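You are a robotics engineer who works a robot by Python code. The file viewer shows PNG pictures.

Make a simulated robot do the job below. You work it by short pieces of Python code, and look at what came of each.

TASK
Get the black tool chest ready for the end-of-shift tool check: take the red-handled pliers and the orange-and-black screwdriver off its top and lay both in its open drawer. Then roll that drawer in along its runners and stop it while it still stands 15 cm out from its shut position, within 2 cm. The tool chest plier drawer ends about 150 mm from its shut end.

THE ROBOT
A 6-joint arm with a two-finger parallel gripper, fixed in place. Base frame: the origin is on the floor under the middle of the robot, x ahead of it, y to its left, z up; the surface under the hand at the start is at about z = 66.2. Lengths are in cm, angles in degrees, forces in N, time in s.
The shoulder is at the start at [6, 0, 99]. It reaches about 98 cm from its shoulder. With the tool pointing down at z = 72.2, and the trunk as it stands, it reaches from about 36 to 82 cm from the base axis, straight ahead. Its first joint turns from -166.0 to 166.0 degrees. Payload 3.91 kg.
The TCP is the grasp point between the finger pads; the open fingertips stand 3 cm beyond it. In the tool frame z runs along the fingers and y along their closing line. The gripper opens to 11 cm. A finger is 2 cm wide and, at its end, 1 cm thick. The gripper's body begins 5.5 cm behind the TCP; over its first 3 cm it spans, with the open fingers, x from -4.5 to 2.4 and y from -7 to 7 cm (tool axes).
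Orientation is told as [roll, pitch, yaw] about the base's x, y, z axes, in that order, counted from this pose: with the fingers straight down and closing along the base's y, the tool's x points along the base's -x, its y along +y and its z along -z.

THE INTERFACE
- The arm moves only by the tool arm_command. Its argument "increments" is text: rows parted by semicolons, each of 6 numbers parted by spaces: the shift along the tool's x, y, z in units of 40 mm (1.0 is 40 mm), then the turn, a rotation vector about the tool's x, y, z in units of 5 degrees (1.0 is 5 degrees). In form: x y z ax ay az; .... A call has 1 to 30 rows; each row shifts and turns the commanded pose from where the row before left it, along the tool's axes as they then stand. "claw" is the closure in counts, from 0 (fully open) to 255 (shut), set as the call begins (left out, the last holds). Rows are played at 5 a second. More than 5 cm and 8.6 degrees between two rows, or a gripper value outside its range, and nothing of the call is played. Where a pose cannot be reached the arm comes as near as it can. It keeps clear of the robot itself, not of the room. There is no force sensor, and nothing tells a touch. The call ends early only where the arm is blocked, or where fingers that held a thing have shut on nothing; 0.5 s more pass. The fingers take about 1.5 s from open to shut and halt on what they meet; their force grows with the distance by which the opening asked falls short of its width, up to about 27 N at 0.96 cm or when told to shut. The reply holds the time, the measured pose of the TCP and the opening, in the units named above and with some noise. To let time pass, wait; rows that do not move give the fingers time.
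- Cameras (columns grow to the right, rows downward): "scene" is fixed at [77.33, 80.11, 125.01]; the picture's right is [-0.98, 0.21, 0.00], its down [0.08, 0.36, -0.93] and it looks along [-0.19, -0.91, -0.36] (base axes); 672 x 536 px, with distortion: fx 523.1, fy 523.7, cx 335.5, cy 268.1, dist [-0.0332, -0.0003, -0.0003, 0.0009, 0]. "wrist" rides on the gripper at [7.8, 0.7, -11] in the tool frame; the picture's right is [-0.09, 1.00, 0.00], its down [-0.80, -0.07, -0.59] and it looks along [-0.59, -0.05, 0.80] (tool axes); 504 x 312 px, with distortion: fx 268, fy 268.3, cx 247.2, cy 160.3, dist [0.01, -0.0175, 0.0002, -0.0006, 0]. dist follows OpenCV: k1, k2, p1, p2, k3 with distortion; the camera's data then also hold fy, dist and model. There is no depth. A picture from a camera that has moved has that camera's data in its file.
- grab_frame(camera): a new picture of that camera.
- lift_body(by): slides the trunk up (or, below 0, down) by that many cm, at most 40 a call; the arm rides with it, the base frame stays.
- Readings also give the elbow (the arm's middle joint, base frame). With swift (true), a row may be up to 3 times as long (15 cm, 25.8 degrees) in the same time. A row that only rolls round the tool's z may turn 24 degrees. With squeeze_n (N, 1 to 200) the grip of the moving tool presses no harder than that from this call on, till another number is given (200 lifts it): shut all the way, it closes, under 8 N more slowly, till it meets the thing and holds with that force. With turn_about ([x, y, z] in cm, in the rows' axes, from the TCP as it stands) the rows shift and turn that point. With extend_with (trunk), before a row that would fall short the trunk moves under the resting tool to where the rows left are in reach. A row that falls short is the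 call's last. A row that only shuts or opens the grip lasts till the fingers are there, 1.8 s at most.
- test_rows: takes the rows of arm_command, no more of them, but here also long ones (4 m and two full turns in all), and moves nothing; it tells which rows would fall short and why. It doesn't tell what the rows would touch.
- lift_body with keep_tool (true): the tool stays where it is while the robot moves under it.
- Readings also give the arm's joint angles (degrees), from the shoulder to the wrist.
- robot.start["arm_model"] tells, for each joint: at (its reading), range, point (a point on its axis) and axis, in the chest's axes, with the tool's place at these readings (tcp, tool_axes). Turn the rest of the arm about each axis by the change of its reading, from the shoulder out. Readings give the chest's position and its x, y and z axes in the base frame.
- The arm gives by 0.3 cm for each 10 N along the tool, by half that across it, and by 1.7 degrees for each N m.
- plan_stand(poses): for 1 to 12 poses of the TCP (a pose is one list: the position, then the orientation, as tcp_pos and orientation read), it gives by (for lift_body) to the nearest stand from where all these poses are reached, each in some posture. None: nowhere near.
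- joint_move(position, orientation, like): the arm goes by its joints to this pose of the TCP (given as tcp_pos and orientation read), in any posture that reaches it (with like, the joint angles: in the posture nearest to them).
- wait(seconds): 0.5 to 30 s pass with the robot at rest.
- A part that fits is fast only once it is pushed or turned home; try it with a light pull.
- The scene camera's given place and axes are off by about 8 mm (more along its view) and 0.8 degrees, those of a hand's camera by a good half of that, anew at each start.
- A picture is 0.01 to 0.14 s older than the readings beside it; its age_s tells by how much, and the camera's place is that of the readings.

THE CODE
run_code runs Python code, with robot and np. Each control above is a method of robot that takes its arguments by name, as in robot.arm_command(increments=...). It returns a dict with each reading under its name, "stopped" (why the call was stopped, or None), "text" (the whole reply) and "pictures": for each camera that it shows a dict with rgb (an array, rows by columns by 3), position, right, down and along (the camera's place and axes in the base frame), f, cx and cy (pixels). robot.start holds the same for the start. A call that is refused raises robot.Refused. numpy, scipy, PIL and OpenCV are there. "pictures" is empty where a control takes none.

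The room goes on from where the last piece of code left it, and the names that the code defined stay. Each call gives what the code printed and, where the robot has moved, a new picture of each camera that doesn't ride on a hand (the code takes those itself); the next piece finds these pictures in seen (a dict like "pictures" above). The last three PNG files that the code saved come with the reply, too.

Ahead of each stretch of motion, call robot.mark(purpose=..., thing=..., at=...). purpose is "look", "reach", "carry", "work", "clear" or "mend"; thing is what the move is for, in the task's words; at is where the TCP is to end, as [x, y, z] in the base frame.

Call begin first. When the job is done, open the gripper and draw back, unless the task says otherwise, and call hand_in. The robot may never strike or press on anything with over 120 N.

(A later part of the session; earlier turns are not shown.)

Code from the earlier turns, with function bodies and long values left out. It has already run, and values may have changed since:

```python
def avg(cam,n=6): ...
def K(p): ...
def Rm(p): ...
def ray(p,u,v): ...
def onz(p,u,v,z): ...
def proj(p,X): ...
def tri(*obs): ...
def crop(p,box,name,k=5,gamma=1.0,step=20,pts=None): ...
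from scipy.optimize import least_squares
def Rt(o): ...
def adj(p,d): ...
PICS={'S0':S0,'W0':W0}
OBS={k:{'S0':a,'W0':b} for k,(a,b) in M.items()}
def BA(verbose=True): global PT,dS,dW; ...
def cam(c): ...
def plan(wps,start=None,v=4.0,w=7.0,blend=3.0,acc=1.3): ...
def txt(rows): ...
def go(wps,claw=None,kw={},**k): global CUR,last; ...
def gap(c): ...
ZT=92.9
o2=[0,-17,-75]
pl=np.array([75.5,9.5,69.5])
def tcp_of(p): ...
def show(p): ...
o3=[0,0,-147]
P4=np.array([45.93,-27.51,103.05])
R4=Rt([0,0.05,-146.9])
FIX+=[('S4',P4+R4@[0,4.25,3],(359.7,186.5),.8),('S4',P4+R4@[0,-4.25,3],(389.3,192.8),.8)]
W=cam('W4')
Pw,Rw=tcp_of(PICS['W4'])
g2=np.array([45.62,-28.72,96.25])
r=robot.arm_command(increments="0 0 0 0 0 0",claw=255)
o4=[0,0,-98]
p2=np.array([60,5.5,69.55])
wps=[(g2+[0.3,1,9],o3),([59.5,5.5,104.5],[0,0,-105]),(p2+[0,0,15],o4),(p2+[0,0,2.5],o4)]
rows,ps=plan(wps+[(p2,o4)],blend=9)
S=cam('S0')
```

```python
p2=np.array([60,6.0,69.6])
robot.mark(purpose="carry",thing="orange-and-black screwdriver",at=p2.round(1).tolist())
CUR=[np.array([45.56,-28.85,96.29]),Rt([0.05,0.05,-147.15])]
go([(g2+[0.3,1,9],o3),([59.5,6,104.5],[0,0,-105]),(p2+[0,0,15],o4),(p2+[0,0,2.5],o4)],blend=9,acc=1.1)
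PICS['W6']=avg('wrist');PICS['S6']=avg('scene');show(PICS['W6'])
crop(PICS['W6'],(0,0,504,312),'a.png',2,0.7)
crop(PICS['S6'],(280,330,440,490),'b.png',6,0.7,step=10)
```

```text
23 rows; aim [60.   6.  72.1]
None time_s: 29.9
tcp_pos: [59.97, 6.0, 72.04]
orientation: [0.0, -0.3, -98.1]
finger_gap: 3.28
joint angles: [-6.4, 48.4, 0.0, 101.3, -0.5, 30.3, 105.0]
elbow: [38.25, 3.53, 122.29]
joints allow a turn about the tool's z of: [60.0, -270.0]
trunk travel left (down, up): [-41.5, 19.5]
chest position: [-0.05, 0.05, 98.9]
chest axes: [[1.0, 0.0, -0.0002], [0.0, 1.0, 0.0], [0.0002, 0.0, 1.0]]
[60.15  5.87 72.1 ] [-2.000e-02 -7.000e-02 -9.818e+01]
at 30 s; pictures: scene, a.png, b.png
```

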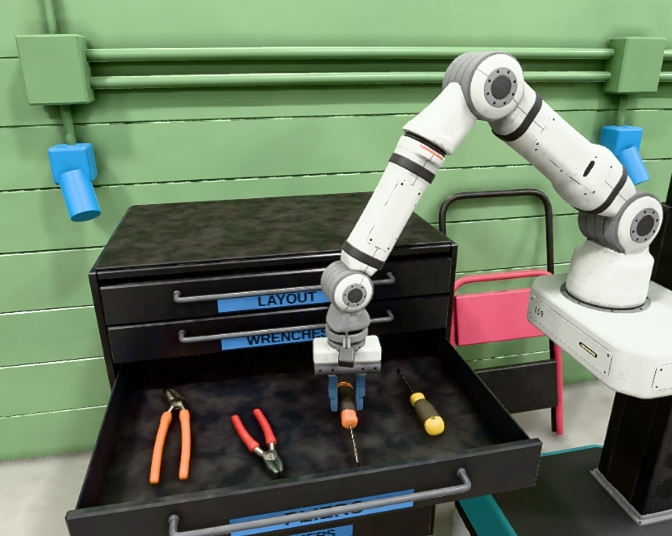

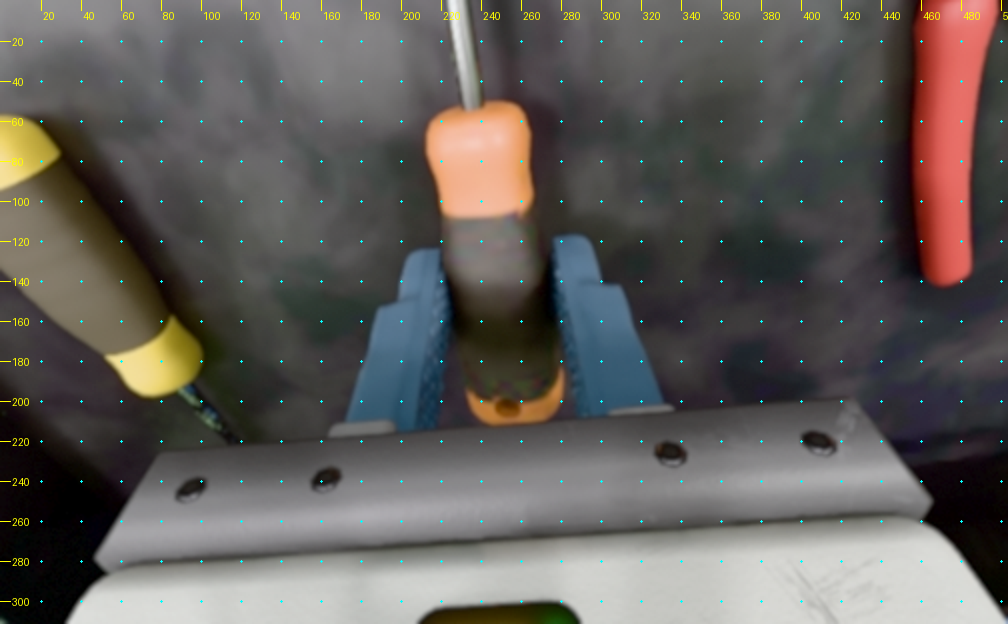

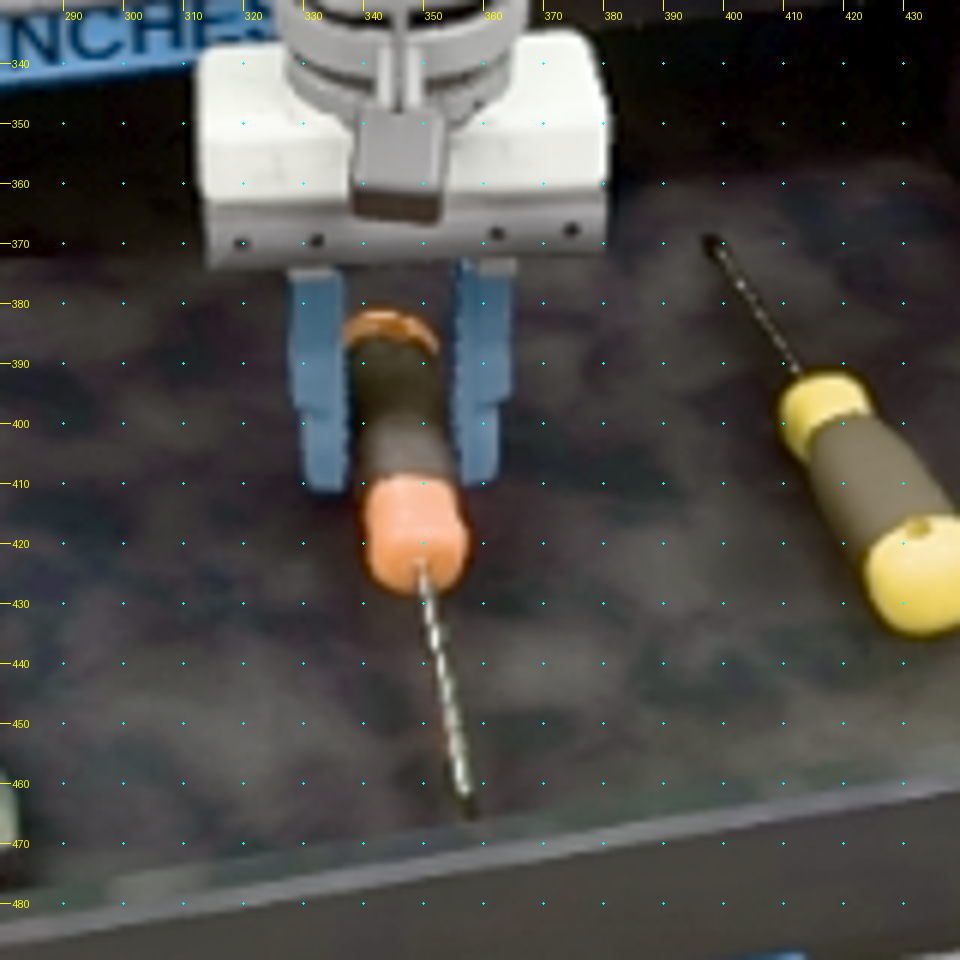

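```python
go([(p2,o4)],v=1.5,acc=0.6)
robot.mark(purpose="clear",thing="orange-and-black screwdriver",at=p2.round(1).tolist())
r=robot.arm_command(increments="0 0 0 0 0 0",claw=gap(5.2));print(r['text'])
w=avg('wrist');show(w);crop(w,(0,0,504,312),'a.png',2,0.7)
h=np.array([66,29.7,72.7]);o5=[0,0,0]
wps=[(p2+[0,0.5,7],o4),([62,15,83],[0,0,-65]),(h+[0,0,9],o5),(h+[0,0,6.5],o5)]
rows,ps=plan(wps+[(h,o5),(h+[0,-20.5,0],o5)],blend=5);print(len(rows),robot.test_rows(increments=txt(rows))['text'])
rows,ps=plan(wps,blend=5);print(np.array([p for p,_ in ps]).round(1).tolist())
```

```text
5 rows; aim [60.   6.  69.6]
None time_s: 31.1
tcp_pos: [60.06, 5.91, 69.92]
orientation: [-0.2, -0.1, -98.2]
finger_gap: 3.28
joint angles: [-6.4, 51.1, 0.0, 100.3, 0.0, 28.9, 104.5]
elbow: [39.32, 3.56, 121.35]
joints allow a turn about the tool's z of: [60.0, -270.0]
trunk travel left (down, up): [-41.5, 19.5]
chest position: [-0.1, 0.14, 98.9]
chest axes: [[1.0, 0.0, 0.001], [0.0, 1.0, 0.0002], [-0.001, -0.0002, 1.0]]
time_s: 31.8
tcp_pos: [60.3, 6.17, 69.37]
orientation: [-0.3, -0.1, -98.2]
finger_gap: 5.18
joint angles: [-6.5, 51.8, 0.0, 99.9, -0.1, 28.5, 104.7]
elbow: [39.89, 3.94, 120.63]
joints allow a turn about the tool's z of: [60.0, -270.0]
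trunk travel left (down, up): [-41.5, 19.5]
chest position: [-0.11, -0.06, 99.02]
chest axes: [[1.0, 0.0, -0.0002], [0.0, 1.0, 0.0], [0.0002, 0.0, 1.0]]
[60.17  5.94 69.42] [-3.000e-01  6.000e-02 -9.821e+01]
26 every row is in reach
[[60.0, 6.0, 69.6], [60.0, 6.1, 70.3], [60.0, 6.2, 72.2], [60.1, 6.6, 75.1], [60.3, 7.8, 77.4], [60.7, 9.4, 78.8], [61.1, 11.2, 80.1], [61.5, 12.9, 81.4], [61.9, 14.6, 82.5], [62.3, 16.2, 82.8], [62.7, 17.7, 82.8], [63.2, 19.2, 82.6], [63.6, 20.8, 82.5], [64.0, 22.3, 82.4], [64.4, 23.8, 82.2], [64.8, 25.3, 82.1], [65.2, 26.9, 81.9], [65.6, 28.3, 81.7], [65.9, 29.3, 80.8], [66.0, 29.6, 79.7], [66.0, 29.7, 79.2]]
at 32 s; pictures: scene, a.png
```

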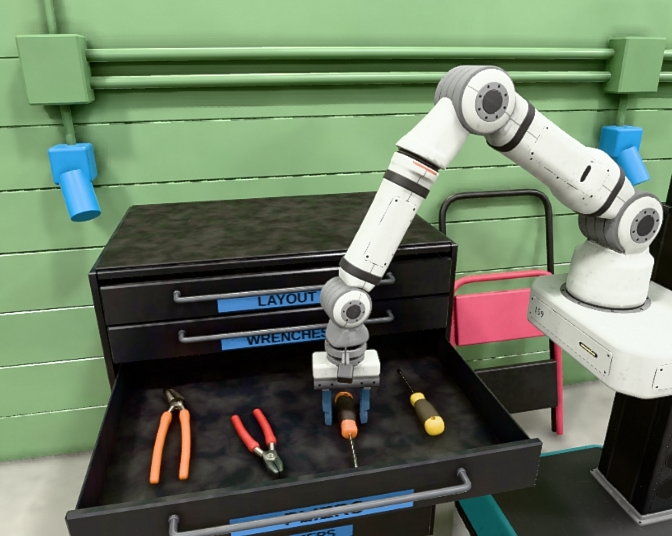

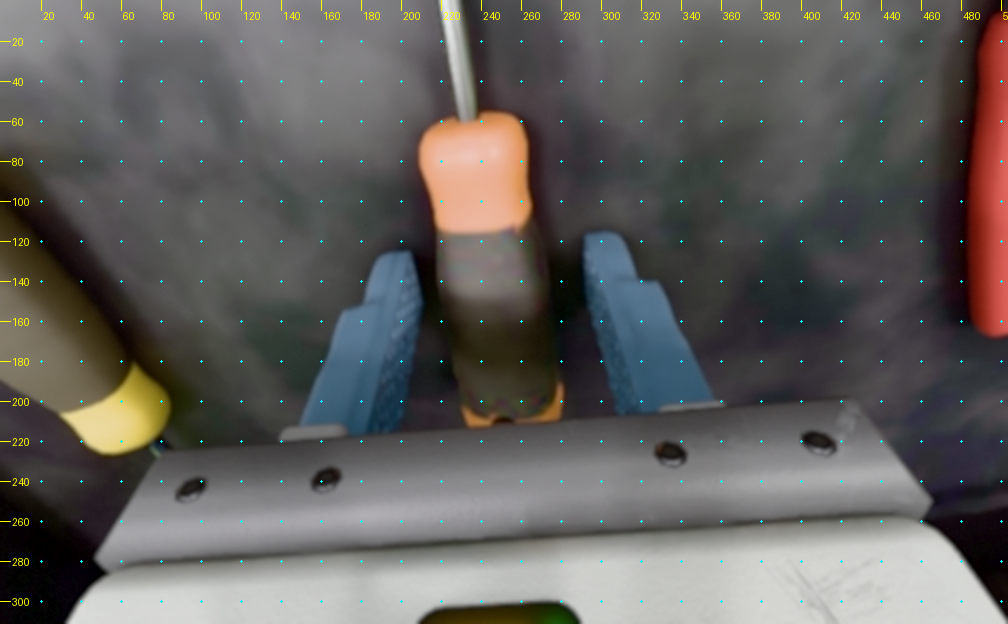

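```python
robot.mark(purpose="reach",thing="plier drawer handle",at=h.round(1).tolist())
CUR=[np.array([60.12,6.02,69.42]),Rt([-.25,-.05,-98.2])]
go([(p2+[0.1,0.5,7],o4),([62,15,83],[0,0,-65]),(h+[0,0,8.5],o5)],blend=5,w=8)
PICS['W7']=avg('wrist');PICS['S7']=avg('scene');show(PICS['W7'])
crop(PICS['W7'],(0,0,504,312),'a.png',3,0.7)
crop(PICS['S7'],(250,340,450,536),'b.png',5,0.7,step=10)
```

```text
17 rows; aim [66.  29.7 81.2]
None time_s: 35.7
tcp_pos: [65.89, 29.94, 81.34]
orientation: [-0.1, -0.1, 0.4]
finger_gap: 5.18
joint angles: [-26.5, 53.3, 0.0, 71.3, -0.1, 55.2, 26.2]
elbow: [36.92, 15.36, 119.9]
joints allow a turn about the tool's z of: [140.0, -190.0]
trunk travel left (down, up): [-41.5, 19.5]
chest position: [-0.1, -0.06, 99.03]
chest axes: [[1.0, 0.0, -0.0003], [0.0, 1.0, -0.0001], [0.0003, 0.0001, 1.0]]
[65.84 29.94 81.37] [ 0.01 -0.05  0.39]
at 36 s; pictures: scene, a.png, b.png
```

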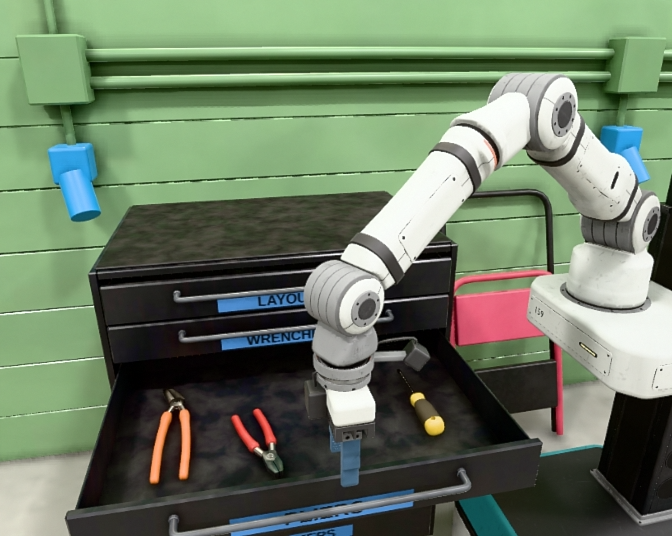

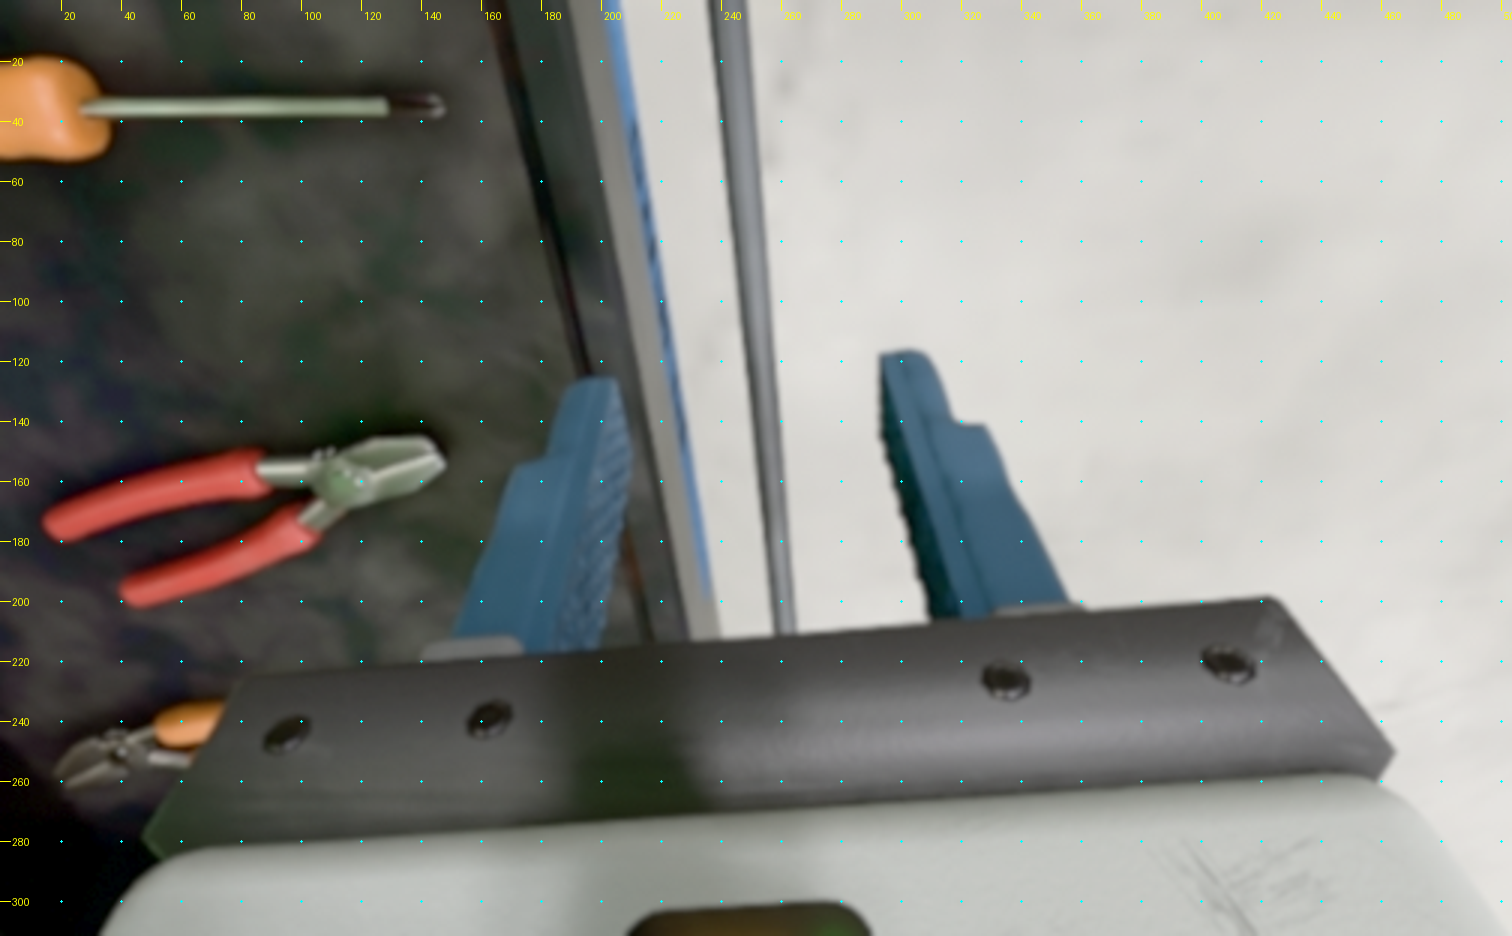

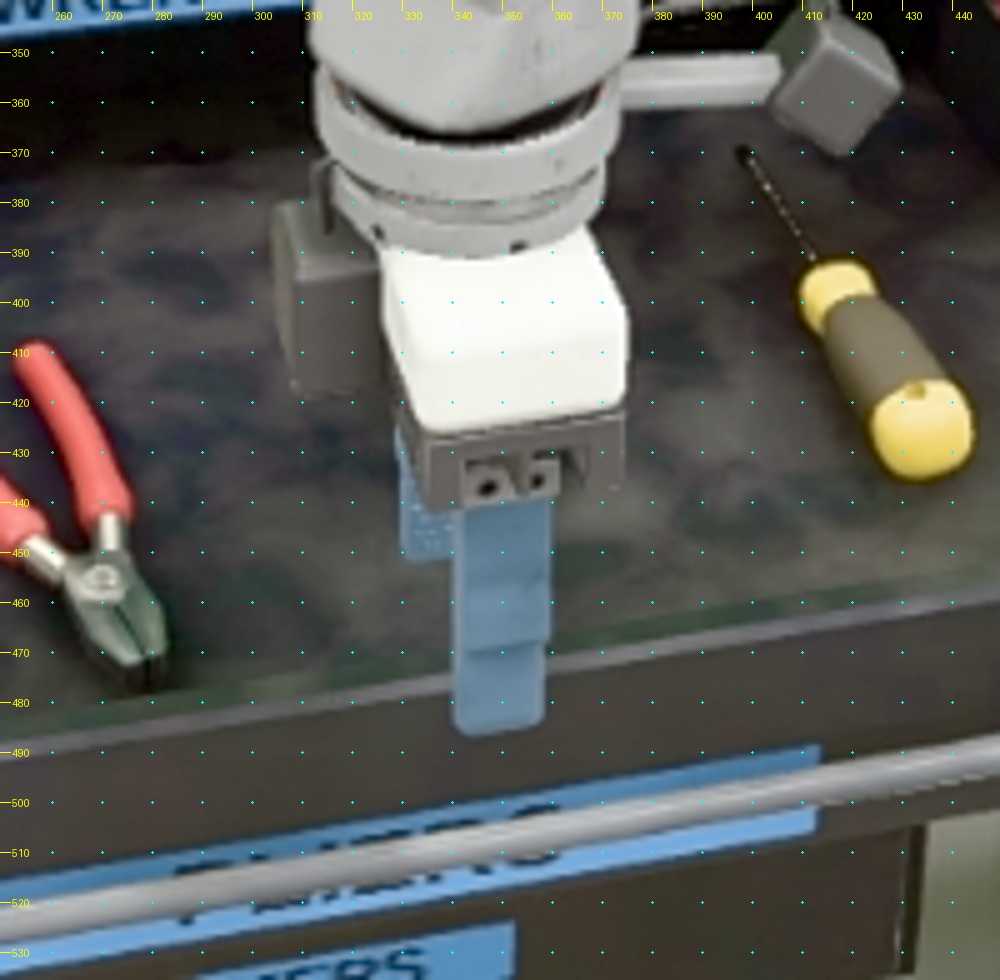

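```python
P7=np.array([65.87,29.94,81.35]);R7=Rt([-.03,-.07,.4])
FIX+=[('S7',P7+R7@[0,3.5,3],(349.7,485.7),.8)]
OBS['rivet2']={'S7':(270,455.3),'W7':(119,160)}
BA()
W=cam('W7');S=cam('S0')
for zz in (70.8,71.1,71.4): print(zz,[onz(W,*uv,zz).round(2)[:2] for uv in [(242.3,0),(251.3,100),(261.3,208)]],[onz(S,*uv,zz).round(2)[:2] for uv in [(260,521.7),(350,505.8),(440,490.8)]])
print('bar edges',onz(W,235.5,0,71.1),onz(W,249,0,71.1))
print('panel top',[onz(W,*uv,74).round(2) for uv in [(168,0),(200,0),(218.5,120)]],onz(W,206,0,66.5))
```

```text
cost 13.029754264691835 [ 0.09 -0.1  -1.04 -0.14  0.14 -0.37] [-0.11 -0.33 -0.64 -0.42  0.05 -0.61]
ytip [46.04 -7.6  66.82] [0.5, 0.5]
yhole [46.29 12.12 69.24] [0.4, 0.5]
opl_near [87.85 14.78 66.78] [0.6, 0.3, 0.2]
opl_far [92.11 14.94 66.77] [0.1, 0.2]
h3_near_corner [48.13 29.57 71.12] [0.3, 0.3]
h3_far_corner [87.71 29.73 71.14] [0.4, 0.6]
h2_near_base [48.07 -8.98 79.65] [0.6, 0.4]
h2_near_corner [48.2  -5.91 79.82] [0.1, 0.8]
h2_far_corner [87.88 -5.65 79.82] [0.1, 0.1]
h1_near_base [48.11 -8.97 87.64] [0.3, 0.7]
h1_near_corner [48.25 -5.9  87.61] [0.2, 0.5]
lab1_near_bot [54.93 -9.18 82.89] [0.3, 0.5]
lab2_near_bot [54.92 -9.17 74.84] [0.3, 0.2]
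stip [ 58.15 -19.94  93.24] [0.1, 0.1]
ph1 [ 74.55 -50.6   93.4 ] [1.0, 0.5]
ph2 [ 70.99 -52.49  93.41] [0.6, 0.2]
pc1 [ 69.5  -42.19  93.32] [0.9, 0.3]
rivet [74.29 13.74 70.51] [0.5, 0.1]
sbase [ 49.66 -25.98  93.74] [0.1, 0.0]
rivet2 [74.16 14.22 67.84] [1.7, 1.1]
70.8 [array([59.38, 30.01]), array([66.88, 30.03]), array([80.3, 30.1])] [array([76.88, 29.48]), array([64.9 , 29.36]), array([52.16, 29.47])]
71.1 [array([59.35, 30.01]), array([66.75, 30.03]), array([79.99, 30.1 ])] [array([76.88, 29.76]), array([64.97, 29.64]), array([52.3 , 29.76])]
71.4 [array([59.32, 30.02]), array([66.62, 30.04]), array([79.67, 30.11])] [array([76.89, 30.05]), array([65.04, 29.93]), array([52.44, 30.04])]
bar edges [59.30484857 29.54401197 71.1       ] [59.38950722 30.47667264 71.1       ]
panel top [array([58.67, 25.63, 74.  ]), array([58.85, 27.54, 74.  ]), array([66.9 , 27.41, 74.  ])] [59.49651284 26.88873586 66.5       ]
at 36 s; pictures: none, as the robot has not moved
```

```python
h=np.array([65.9,30.05,73.0]);o5=[0,0,.3]
robot.mark(purpose="reach",thing="plier drawer handle",at=h.round(1).tolist())
CUR=[P7,R7]
go([(h,o5)],v=2.0,acc=0.55,claw=gap(2.6))
w=avg('wrist');show(w);crop(w,(0,0,504,312),'a.png',2,0.7)
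if not last['stopped'] and abs(last['tcp_pos'][2]-73)<.4:
    r=robot.arm_command(increments="0 0 0 0 0 0",claw=255);print(r['text'])
    PICS['W8']=avg('wrist');PICS['S8']=avg('scene');show(PICS['W8'])
    crop(PICS['W8'],(0,0,504,312),'b.png',2,0.7)
    crop(PICS['S8'],(320,400,570,536),'c.png',5,0.65)
```

```text
8 rows; aim [65.9  30.05 73.  ]
None time_s: 37.7
tcp_pos: [65.83, 29.84, 72.76]
orientation: [0.0, 0.0, 0.2]
finger_gap: 2.58
joint angles: [-26.5, 60.7, 0.0, 71.2, -0.1, 48.0, 26.4]
elbow: [38.98, 16.44, 115.28]
joints allow a turn about the tool's z of: [140.0, -200.0]
trunk travel left (down, up): [-41.5, 19.5]
chest position: [-0.11, -0.07, 99.03]
chest axes: [[1.0, 0.0, -0.0003], [0.0, 1.0, 0.0], [0.0003, 0.0, 1.0]]
[65.81 29.92 72.85] [-0.04 -0.07  0.2 ]
time_s: 38.4
tcp_pos: [65.77, 29.94, 72.78]
orientation: [0.0, 0.0, 0.2]
finger_gap: 1.02
joint angles: [-26.6, 60.8, 0.0, 71.1, 0.0, 48.0, 26.4]
elbow: [38.92, 16.54, 115.18]
joints allow a turn about the tool's z of: [140.0, -200.0]
trunk travel left (down, up): [-41.5, 19.5]
chest position: [-0.11, -0.05, 99.03]
chest axes: [[1.0, 0.0, -0.0002], [0.0, 1.0, -0.0002], [0.0002, 0.0002, 1.0]]
[65.93 29.94 72.84] [ 0.08 -0.05  0.24]
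at 38 s; pictures: scene, a.png, b.png, c.png
```

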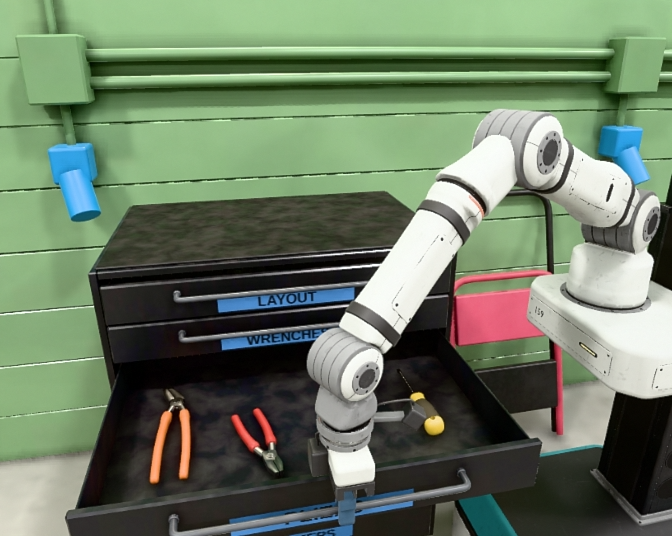

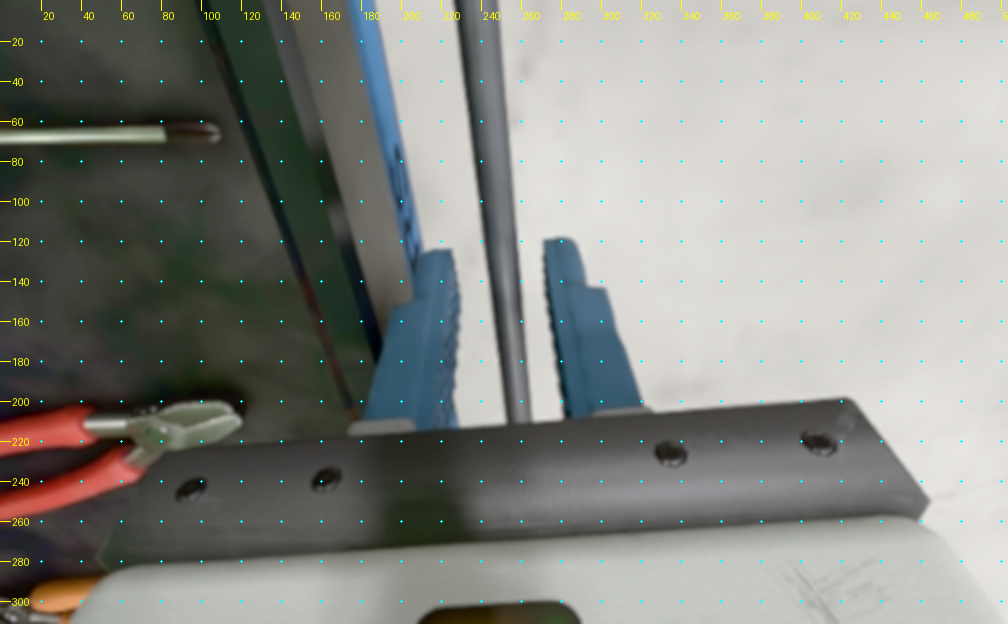

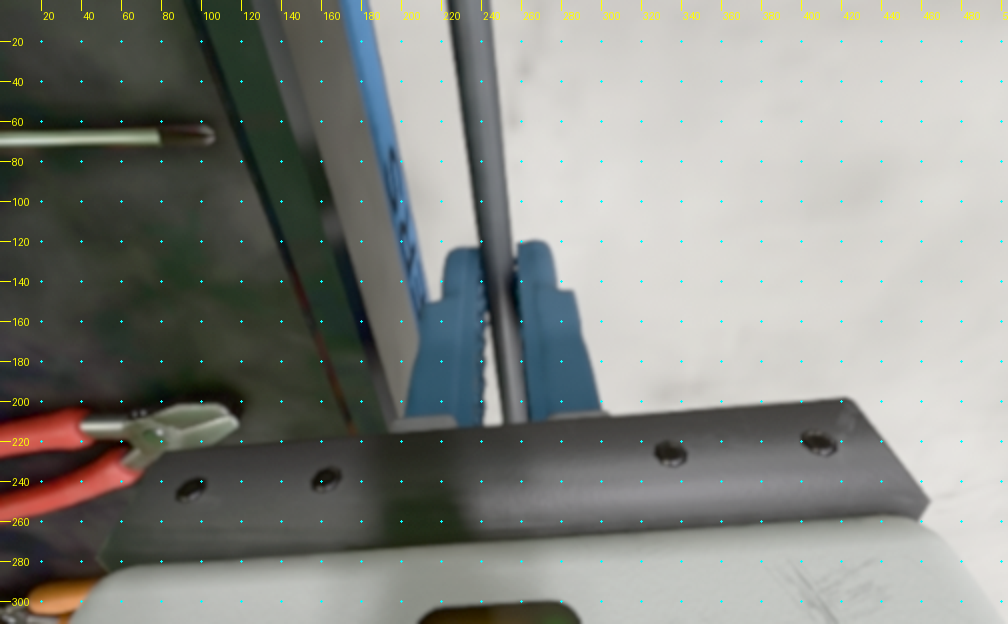

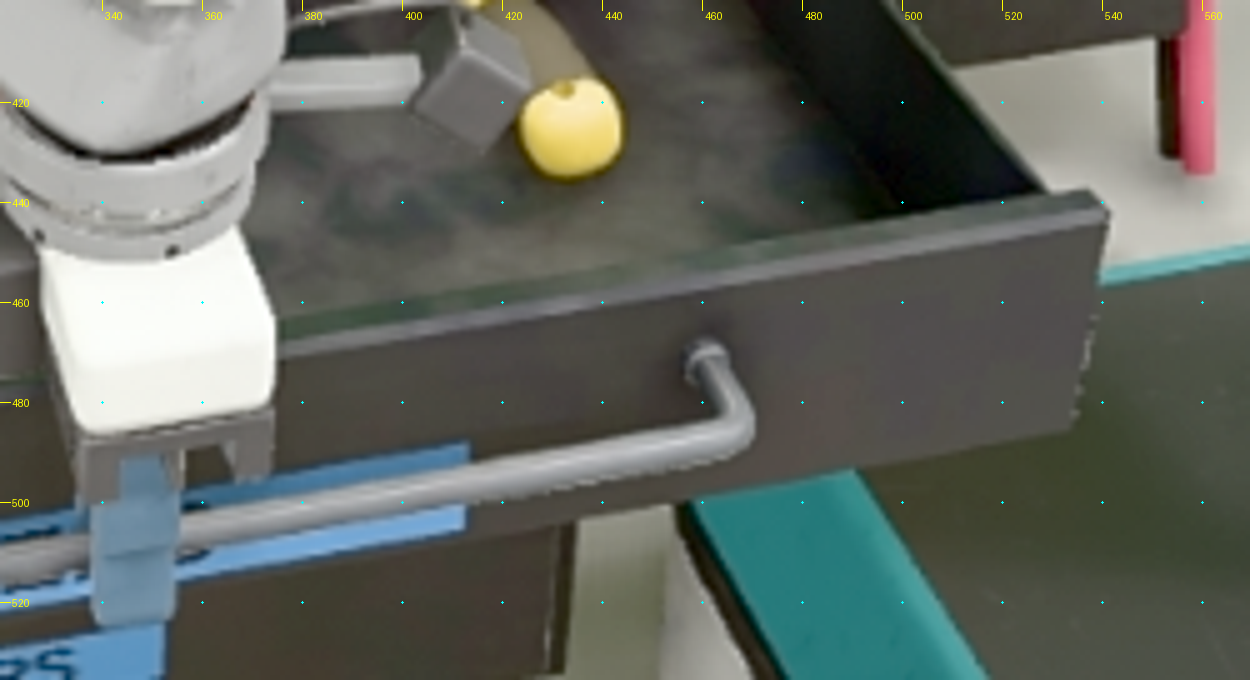

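```python
CUR=[np.array([65.85,29.94,72.82]),Rt([0.02,-0.03,.22])]
e=np.array([65.88,9.5,72.82])
robot.mark(purpose="work",thing="plier drawer",at=e.round(1).tolist())
go([(e,[0.02,-0.03,.22])],v=1.6,acc=0.4)
PICS['W9']=avg('wrist');PICS['S9']=avg('scene');show(PICS['W9'])
crop(PICS['W9'],(0,0,504,312),'a.png',3,0.6)
crop(PICS['S9'],(320,280,530,480),'b.png',5,0.65)
crop(PICS['S9'],(70,300,280,500),'c.png',5,0.65)
```

```text
17 rows; aim [65.88  9.5  72.82]
None time_s: 42.2
tcp_pos: [65.91, 9.47, 72.77]
orientation: [0.1, -0.3, 0.0]
finger_gap: 1.02
joint angles: [-9.0, 53.3, 0.0, 88.0, 0.1, 38.4, 8.7]
elbow: [40.02, 5.12, 119.98]
joints allow a turn about the tool's z of: [160.0, -180.0]
trunk travel left (down, up): [-41.5, 19.5]
chest position: [-0.09, -0.05, 99.04]
chest axes: [[1.0, 0.0, -0.0005], [0.0, 1.0, -0.0002], [0.0005, 0.0002, 1.0]]
[65.83  9.54 72.71] [ 0.16 -0.25  0.19]
at 42 s; pictures: scene, a.png, b.png, c.png
```

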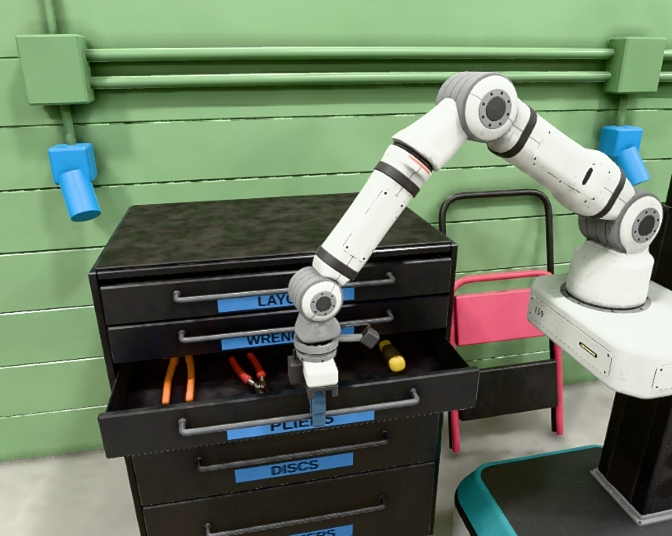

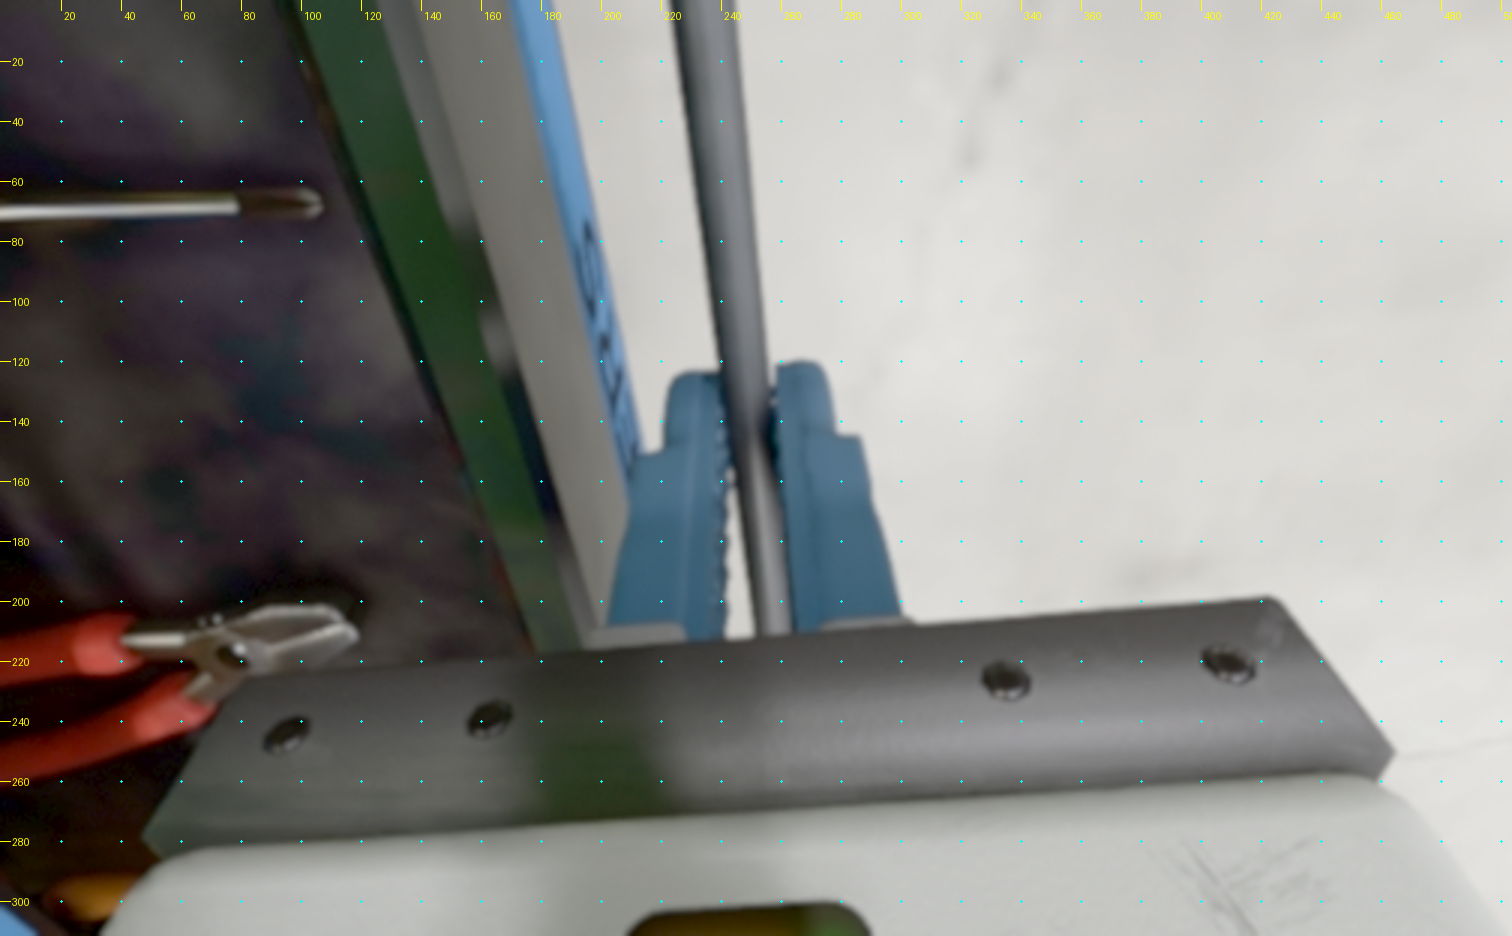

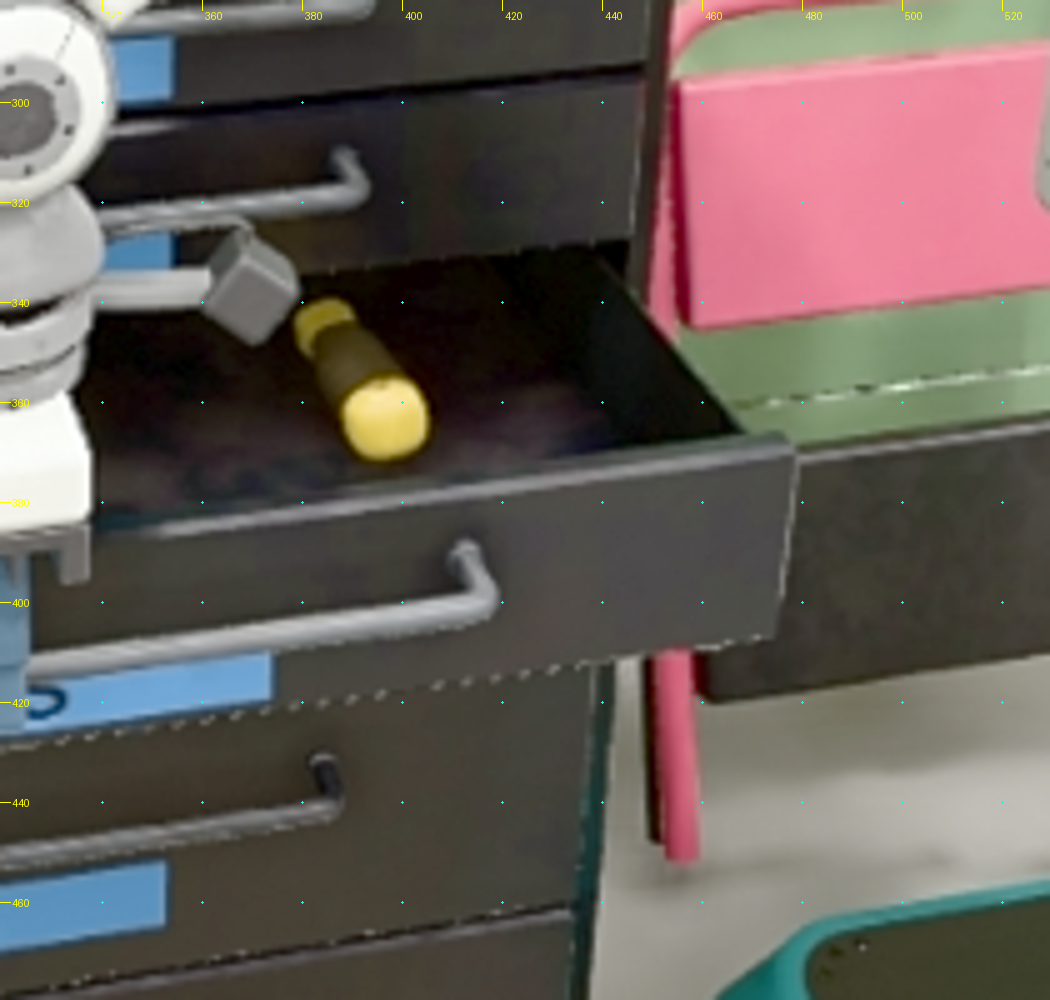

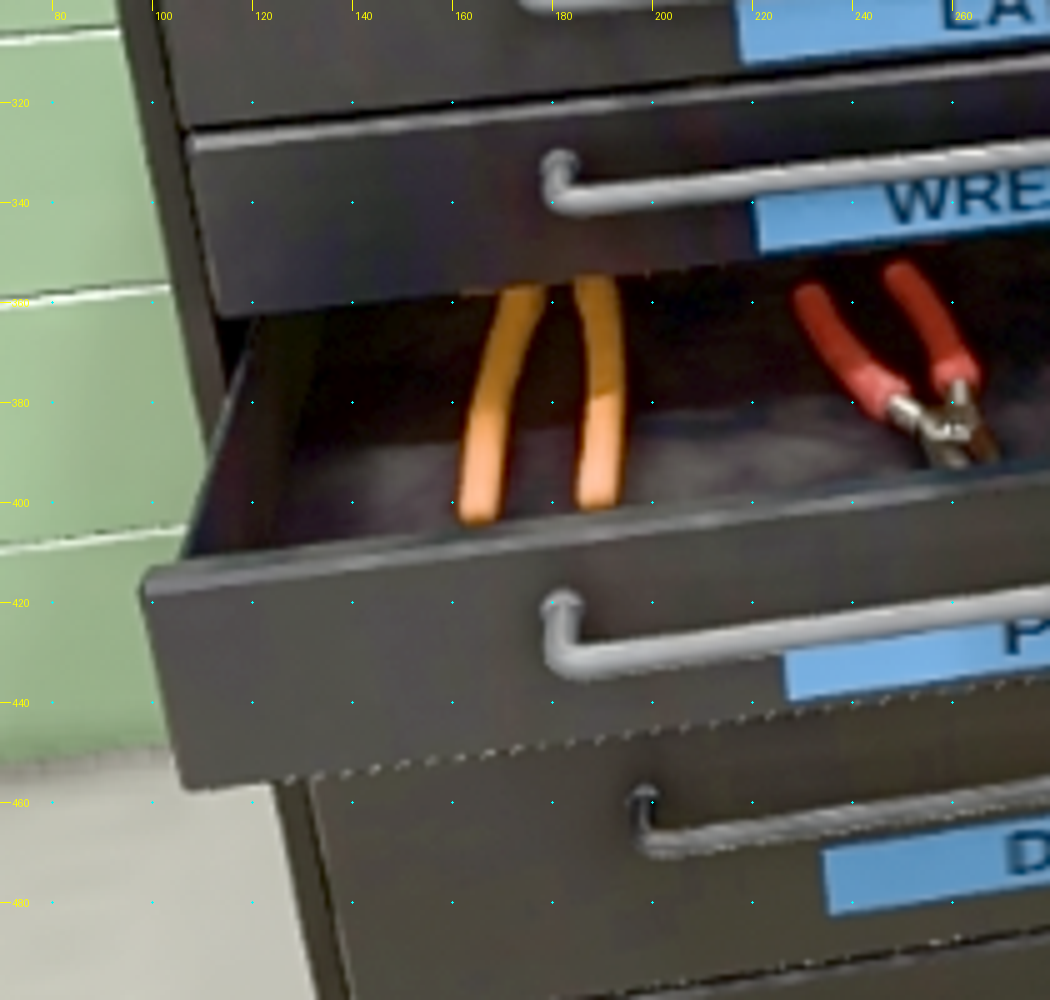

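```python
S=cam('S0')
def fitpairs(H):
    n=list(H)
    def f(x):
        r=[]
        for i,k in enumerate(n):
            y,z=x[3+2*i:5+2*i]
            r+=list(proj(S,[x[0],y+x[2],z])[0]-H[k][0])+list(proj(S,[x[1],y-x[2],z])[0]-H[k][1])
        r.append(10*(x[3+2*n.index('d3_0')]-x[3+2*n.index('d3')]-20.55))
        return r
    o=least_squares(f,[90,46,0]+[0,75]*len(n));print(o.cost.round(2),o.x[:3].round(2),{k:o.x[3+2*i:5+2*i].round(2).tolist() for i,k in enumerate(n)})
HB=dict(d1=((176.5,293.5),(388.7,274)),d2=((181.5,333),(388,311.2)),d3=((182,421.5),(412.5,390.7)),d3_0=((173.5,519),(461,471.5)),d4=((198.3,459.5),(384,433)))
fitpairs(HB)
fitpairs(dict(d1=((99.5,287.5),(450.3,258.3)),d2=((107.3,328),(447.7,295)),d3=((98,418),(479,369.5)),d3_0=((65.5,517.5),(542,442.5))))
```

```text
0.51 [8.795e+01 4.777e+01 6.000e-02] {'d1': [-9.73, 87.18], 'd2': [-9.43, 79.26], 'd3': [6.12, 70.84], 'd3_0': [26.67, 70.77], 'd4': [-9.42, 49.43]}
0.44 [1.0092e+02 3.4870e+01 1.0000e-02] {'d1': [-10.05, 89.37], 'd2': [-10.03, 81.36], 'd3': [5.66, 73.18], 'd3_0': [26.21, 73.2]}
at 42 s; pictures: none, as the robot has not moved
```

```python
end=np.array([60,20,98.])
robot.mark(purpose="clear",thing="plier drawer handle",at=end.tolist())
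r=robot.arm_command(increments="0 0 0 0 0 0",claw=gap(2.6));print(r['finger_gap'],r['tcp_pos'])
go([(e+[0,0.1,8],[0,0,.2])],v=3,acc=1.3)
go([(end,[0,0,0])],claw=0)
PICS['W10']=avg('wrist');PICS['S10']=avg('scene')
crop(PICS['W10'],(0,0,504,312),'a.png',3,0.6)
crop(PICS['S10'],(80,300,500,480),'b.png',3,0.65)
crop(PICS['S10'],(320,280,530,480),'c.png',5,0.65)
```

```text
2.55 [65.76, 9.42, 72.96]
5 rows; aim [65.88  9.6  80.82]
None time_s: 44.4
tcp_pos: [65.96, 9.6, 80.95]
orientation: [0.1, -0.3, 0.0]
finger_gap: 2.55
joint angles: [-9.0, 45.6, 0.0, 88.0, 0.1, 46.2, 8.8]
elbow: [36.59, 4.78, 124.61]
joints allow a turn about the tool's z of: [160.0, -180.0]
trunk travel left (down, up): [-41.5, 19.5]
chest position: [-0.11, -0.07, 99.03]
chest axes: [[1.0, 0.0, -0.0002], [0.0, 1.0, 0.0], [0.0002, 0.0, 1.0]]
9 rows; aim [60. 20. 98.]
None time_s: 46.6
tcp_pos: [60.02, 19.9, 98.19]
orientation: [0.0, -0.3, 0.1]
finger_gap: 10.97
joint angles: [-20.2, 29.0, 0.0, 88.0, -0.1, 62.6, 20.1]
elbow: [27.3, 8.02, 132.23]
joints allow a turn about the tool's z of: [150.0, -190.0]
trunk travel left (down, up): [-41.5, 19.5]
chest position: [-0.12, -0.06, 99.03]
chest axes: [[1.0, 0.0, -0.0001], [0.0, 1.0, -0.0001], [0.0001, 0.0001, 1.0]]
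at 47 s; pictures: scene, a.png, b.png, c.png
```

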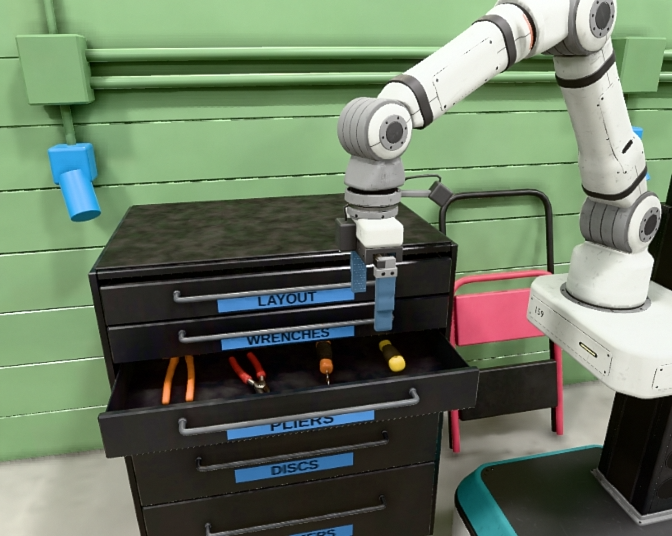

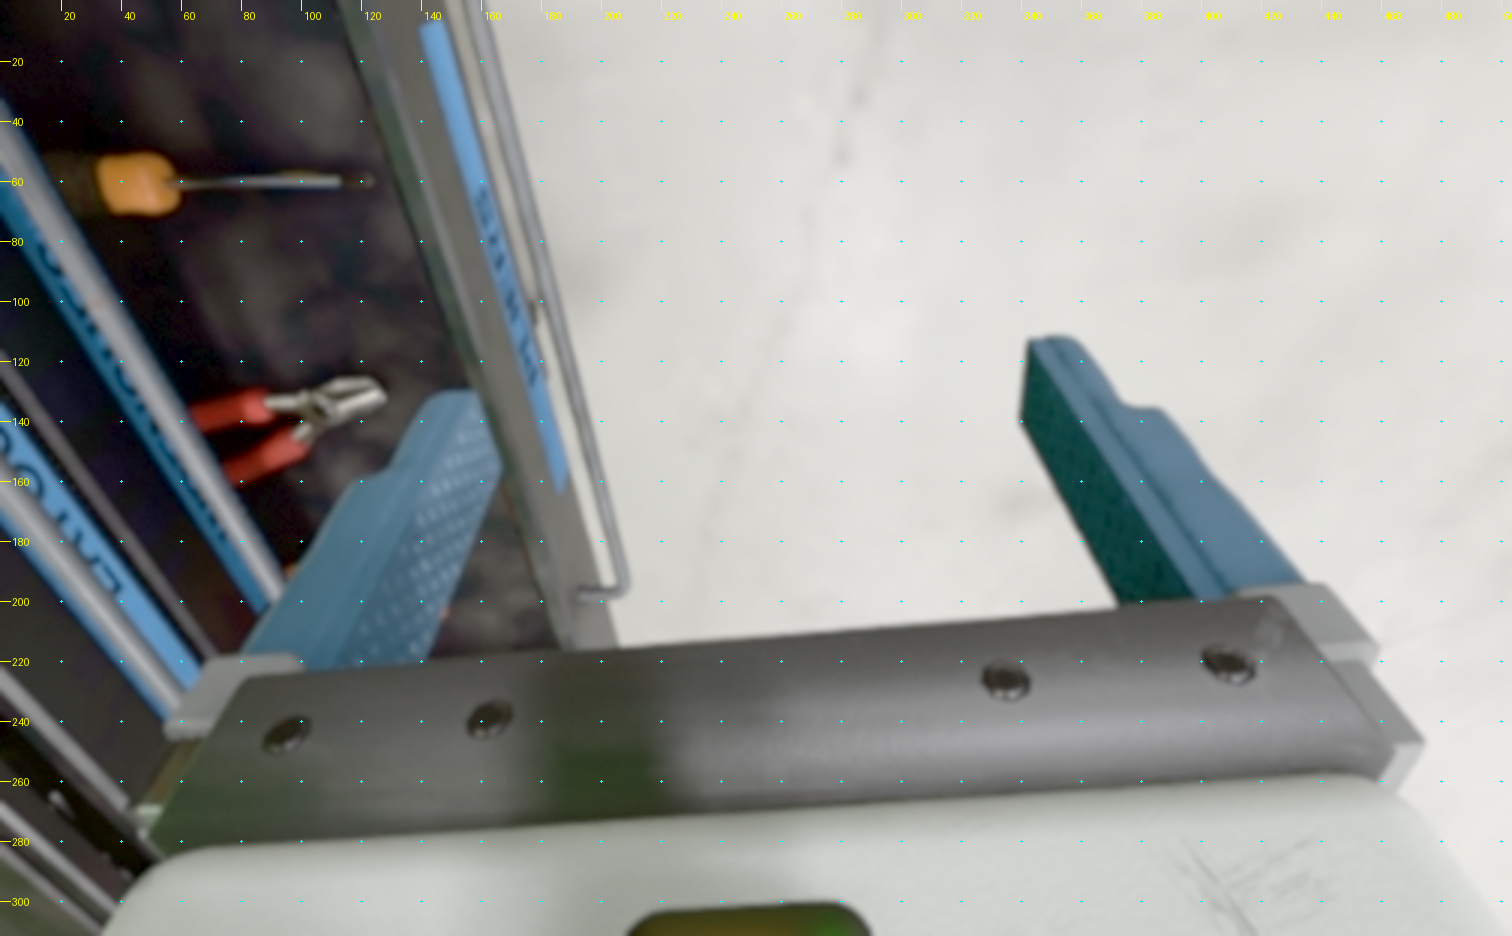

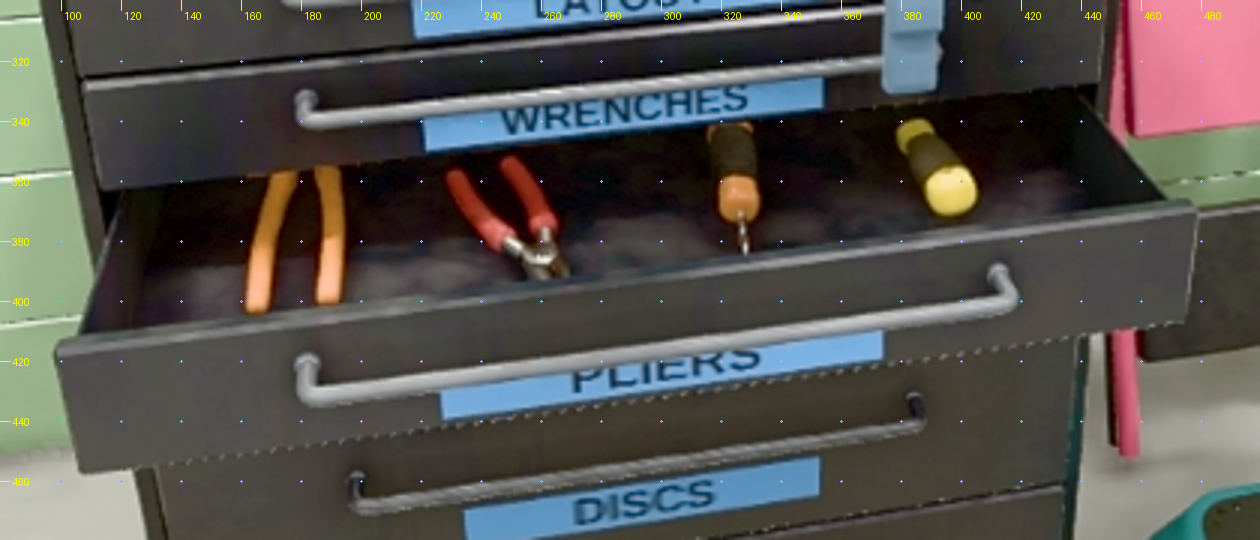

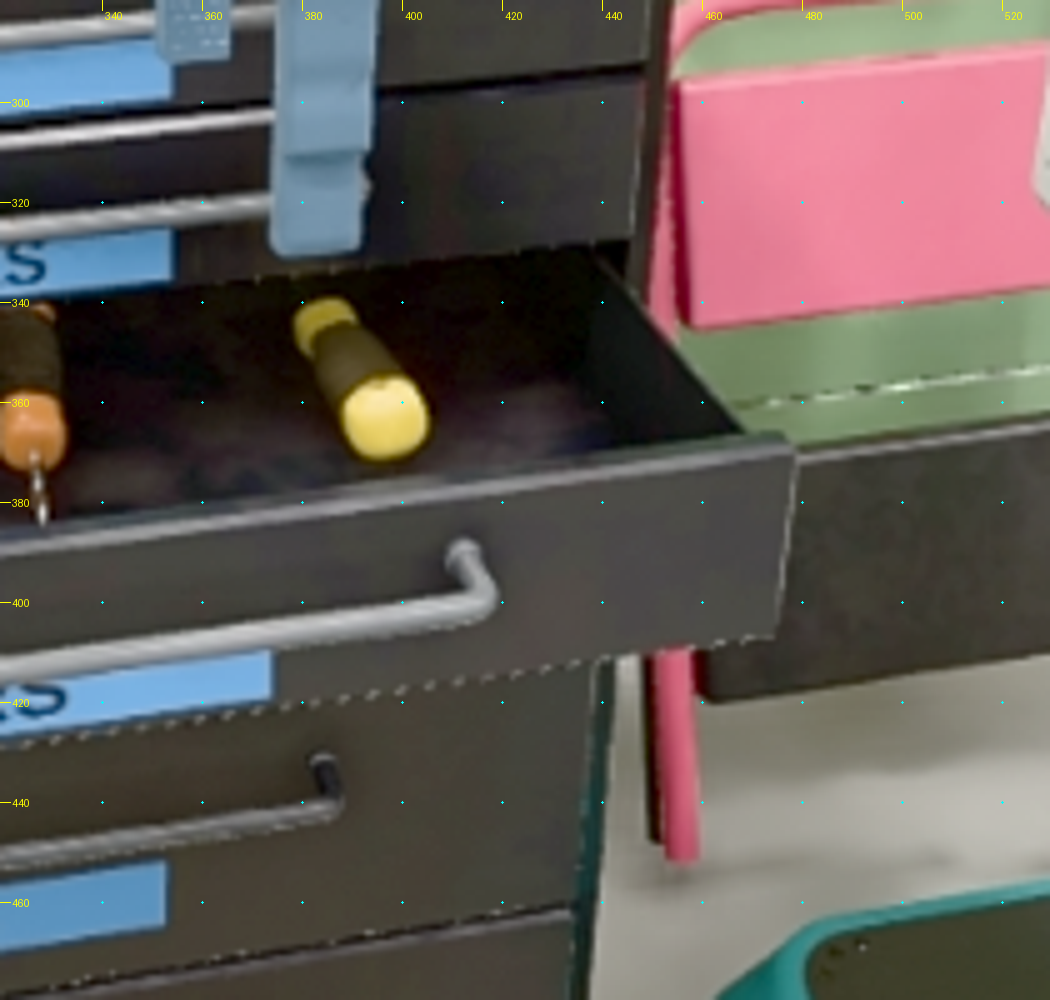

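Request:
hand_in()

```text
Handed in.
```

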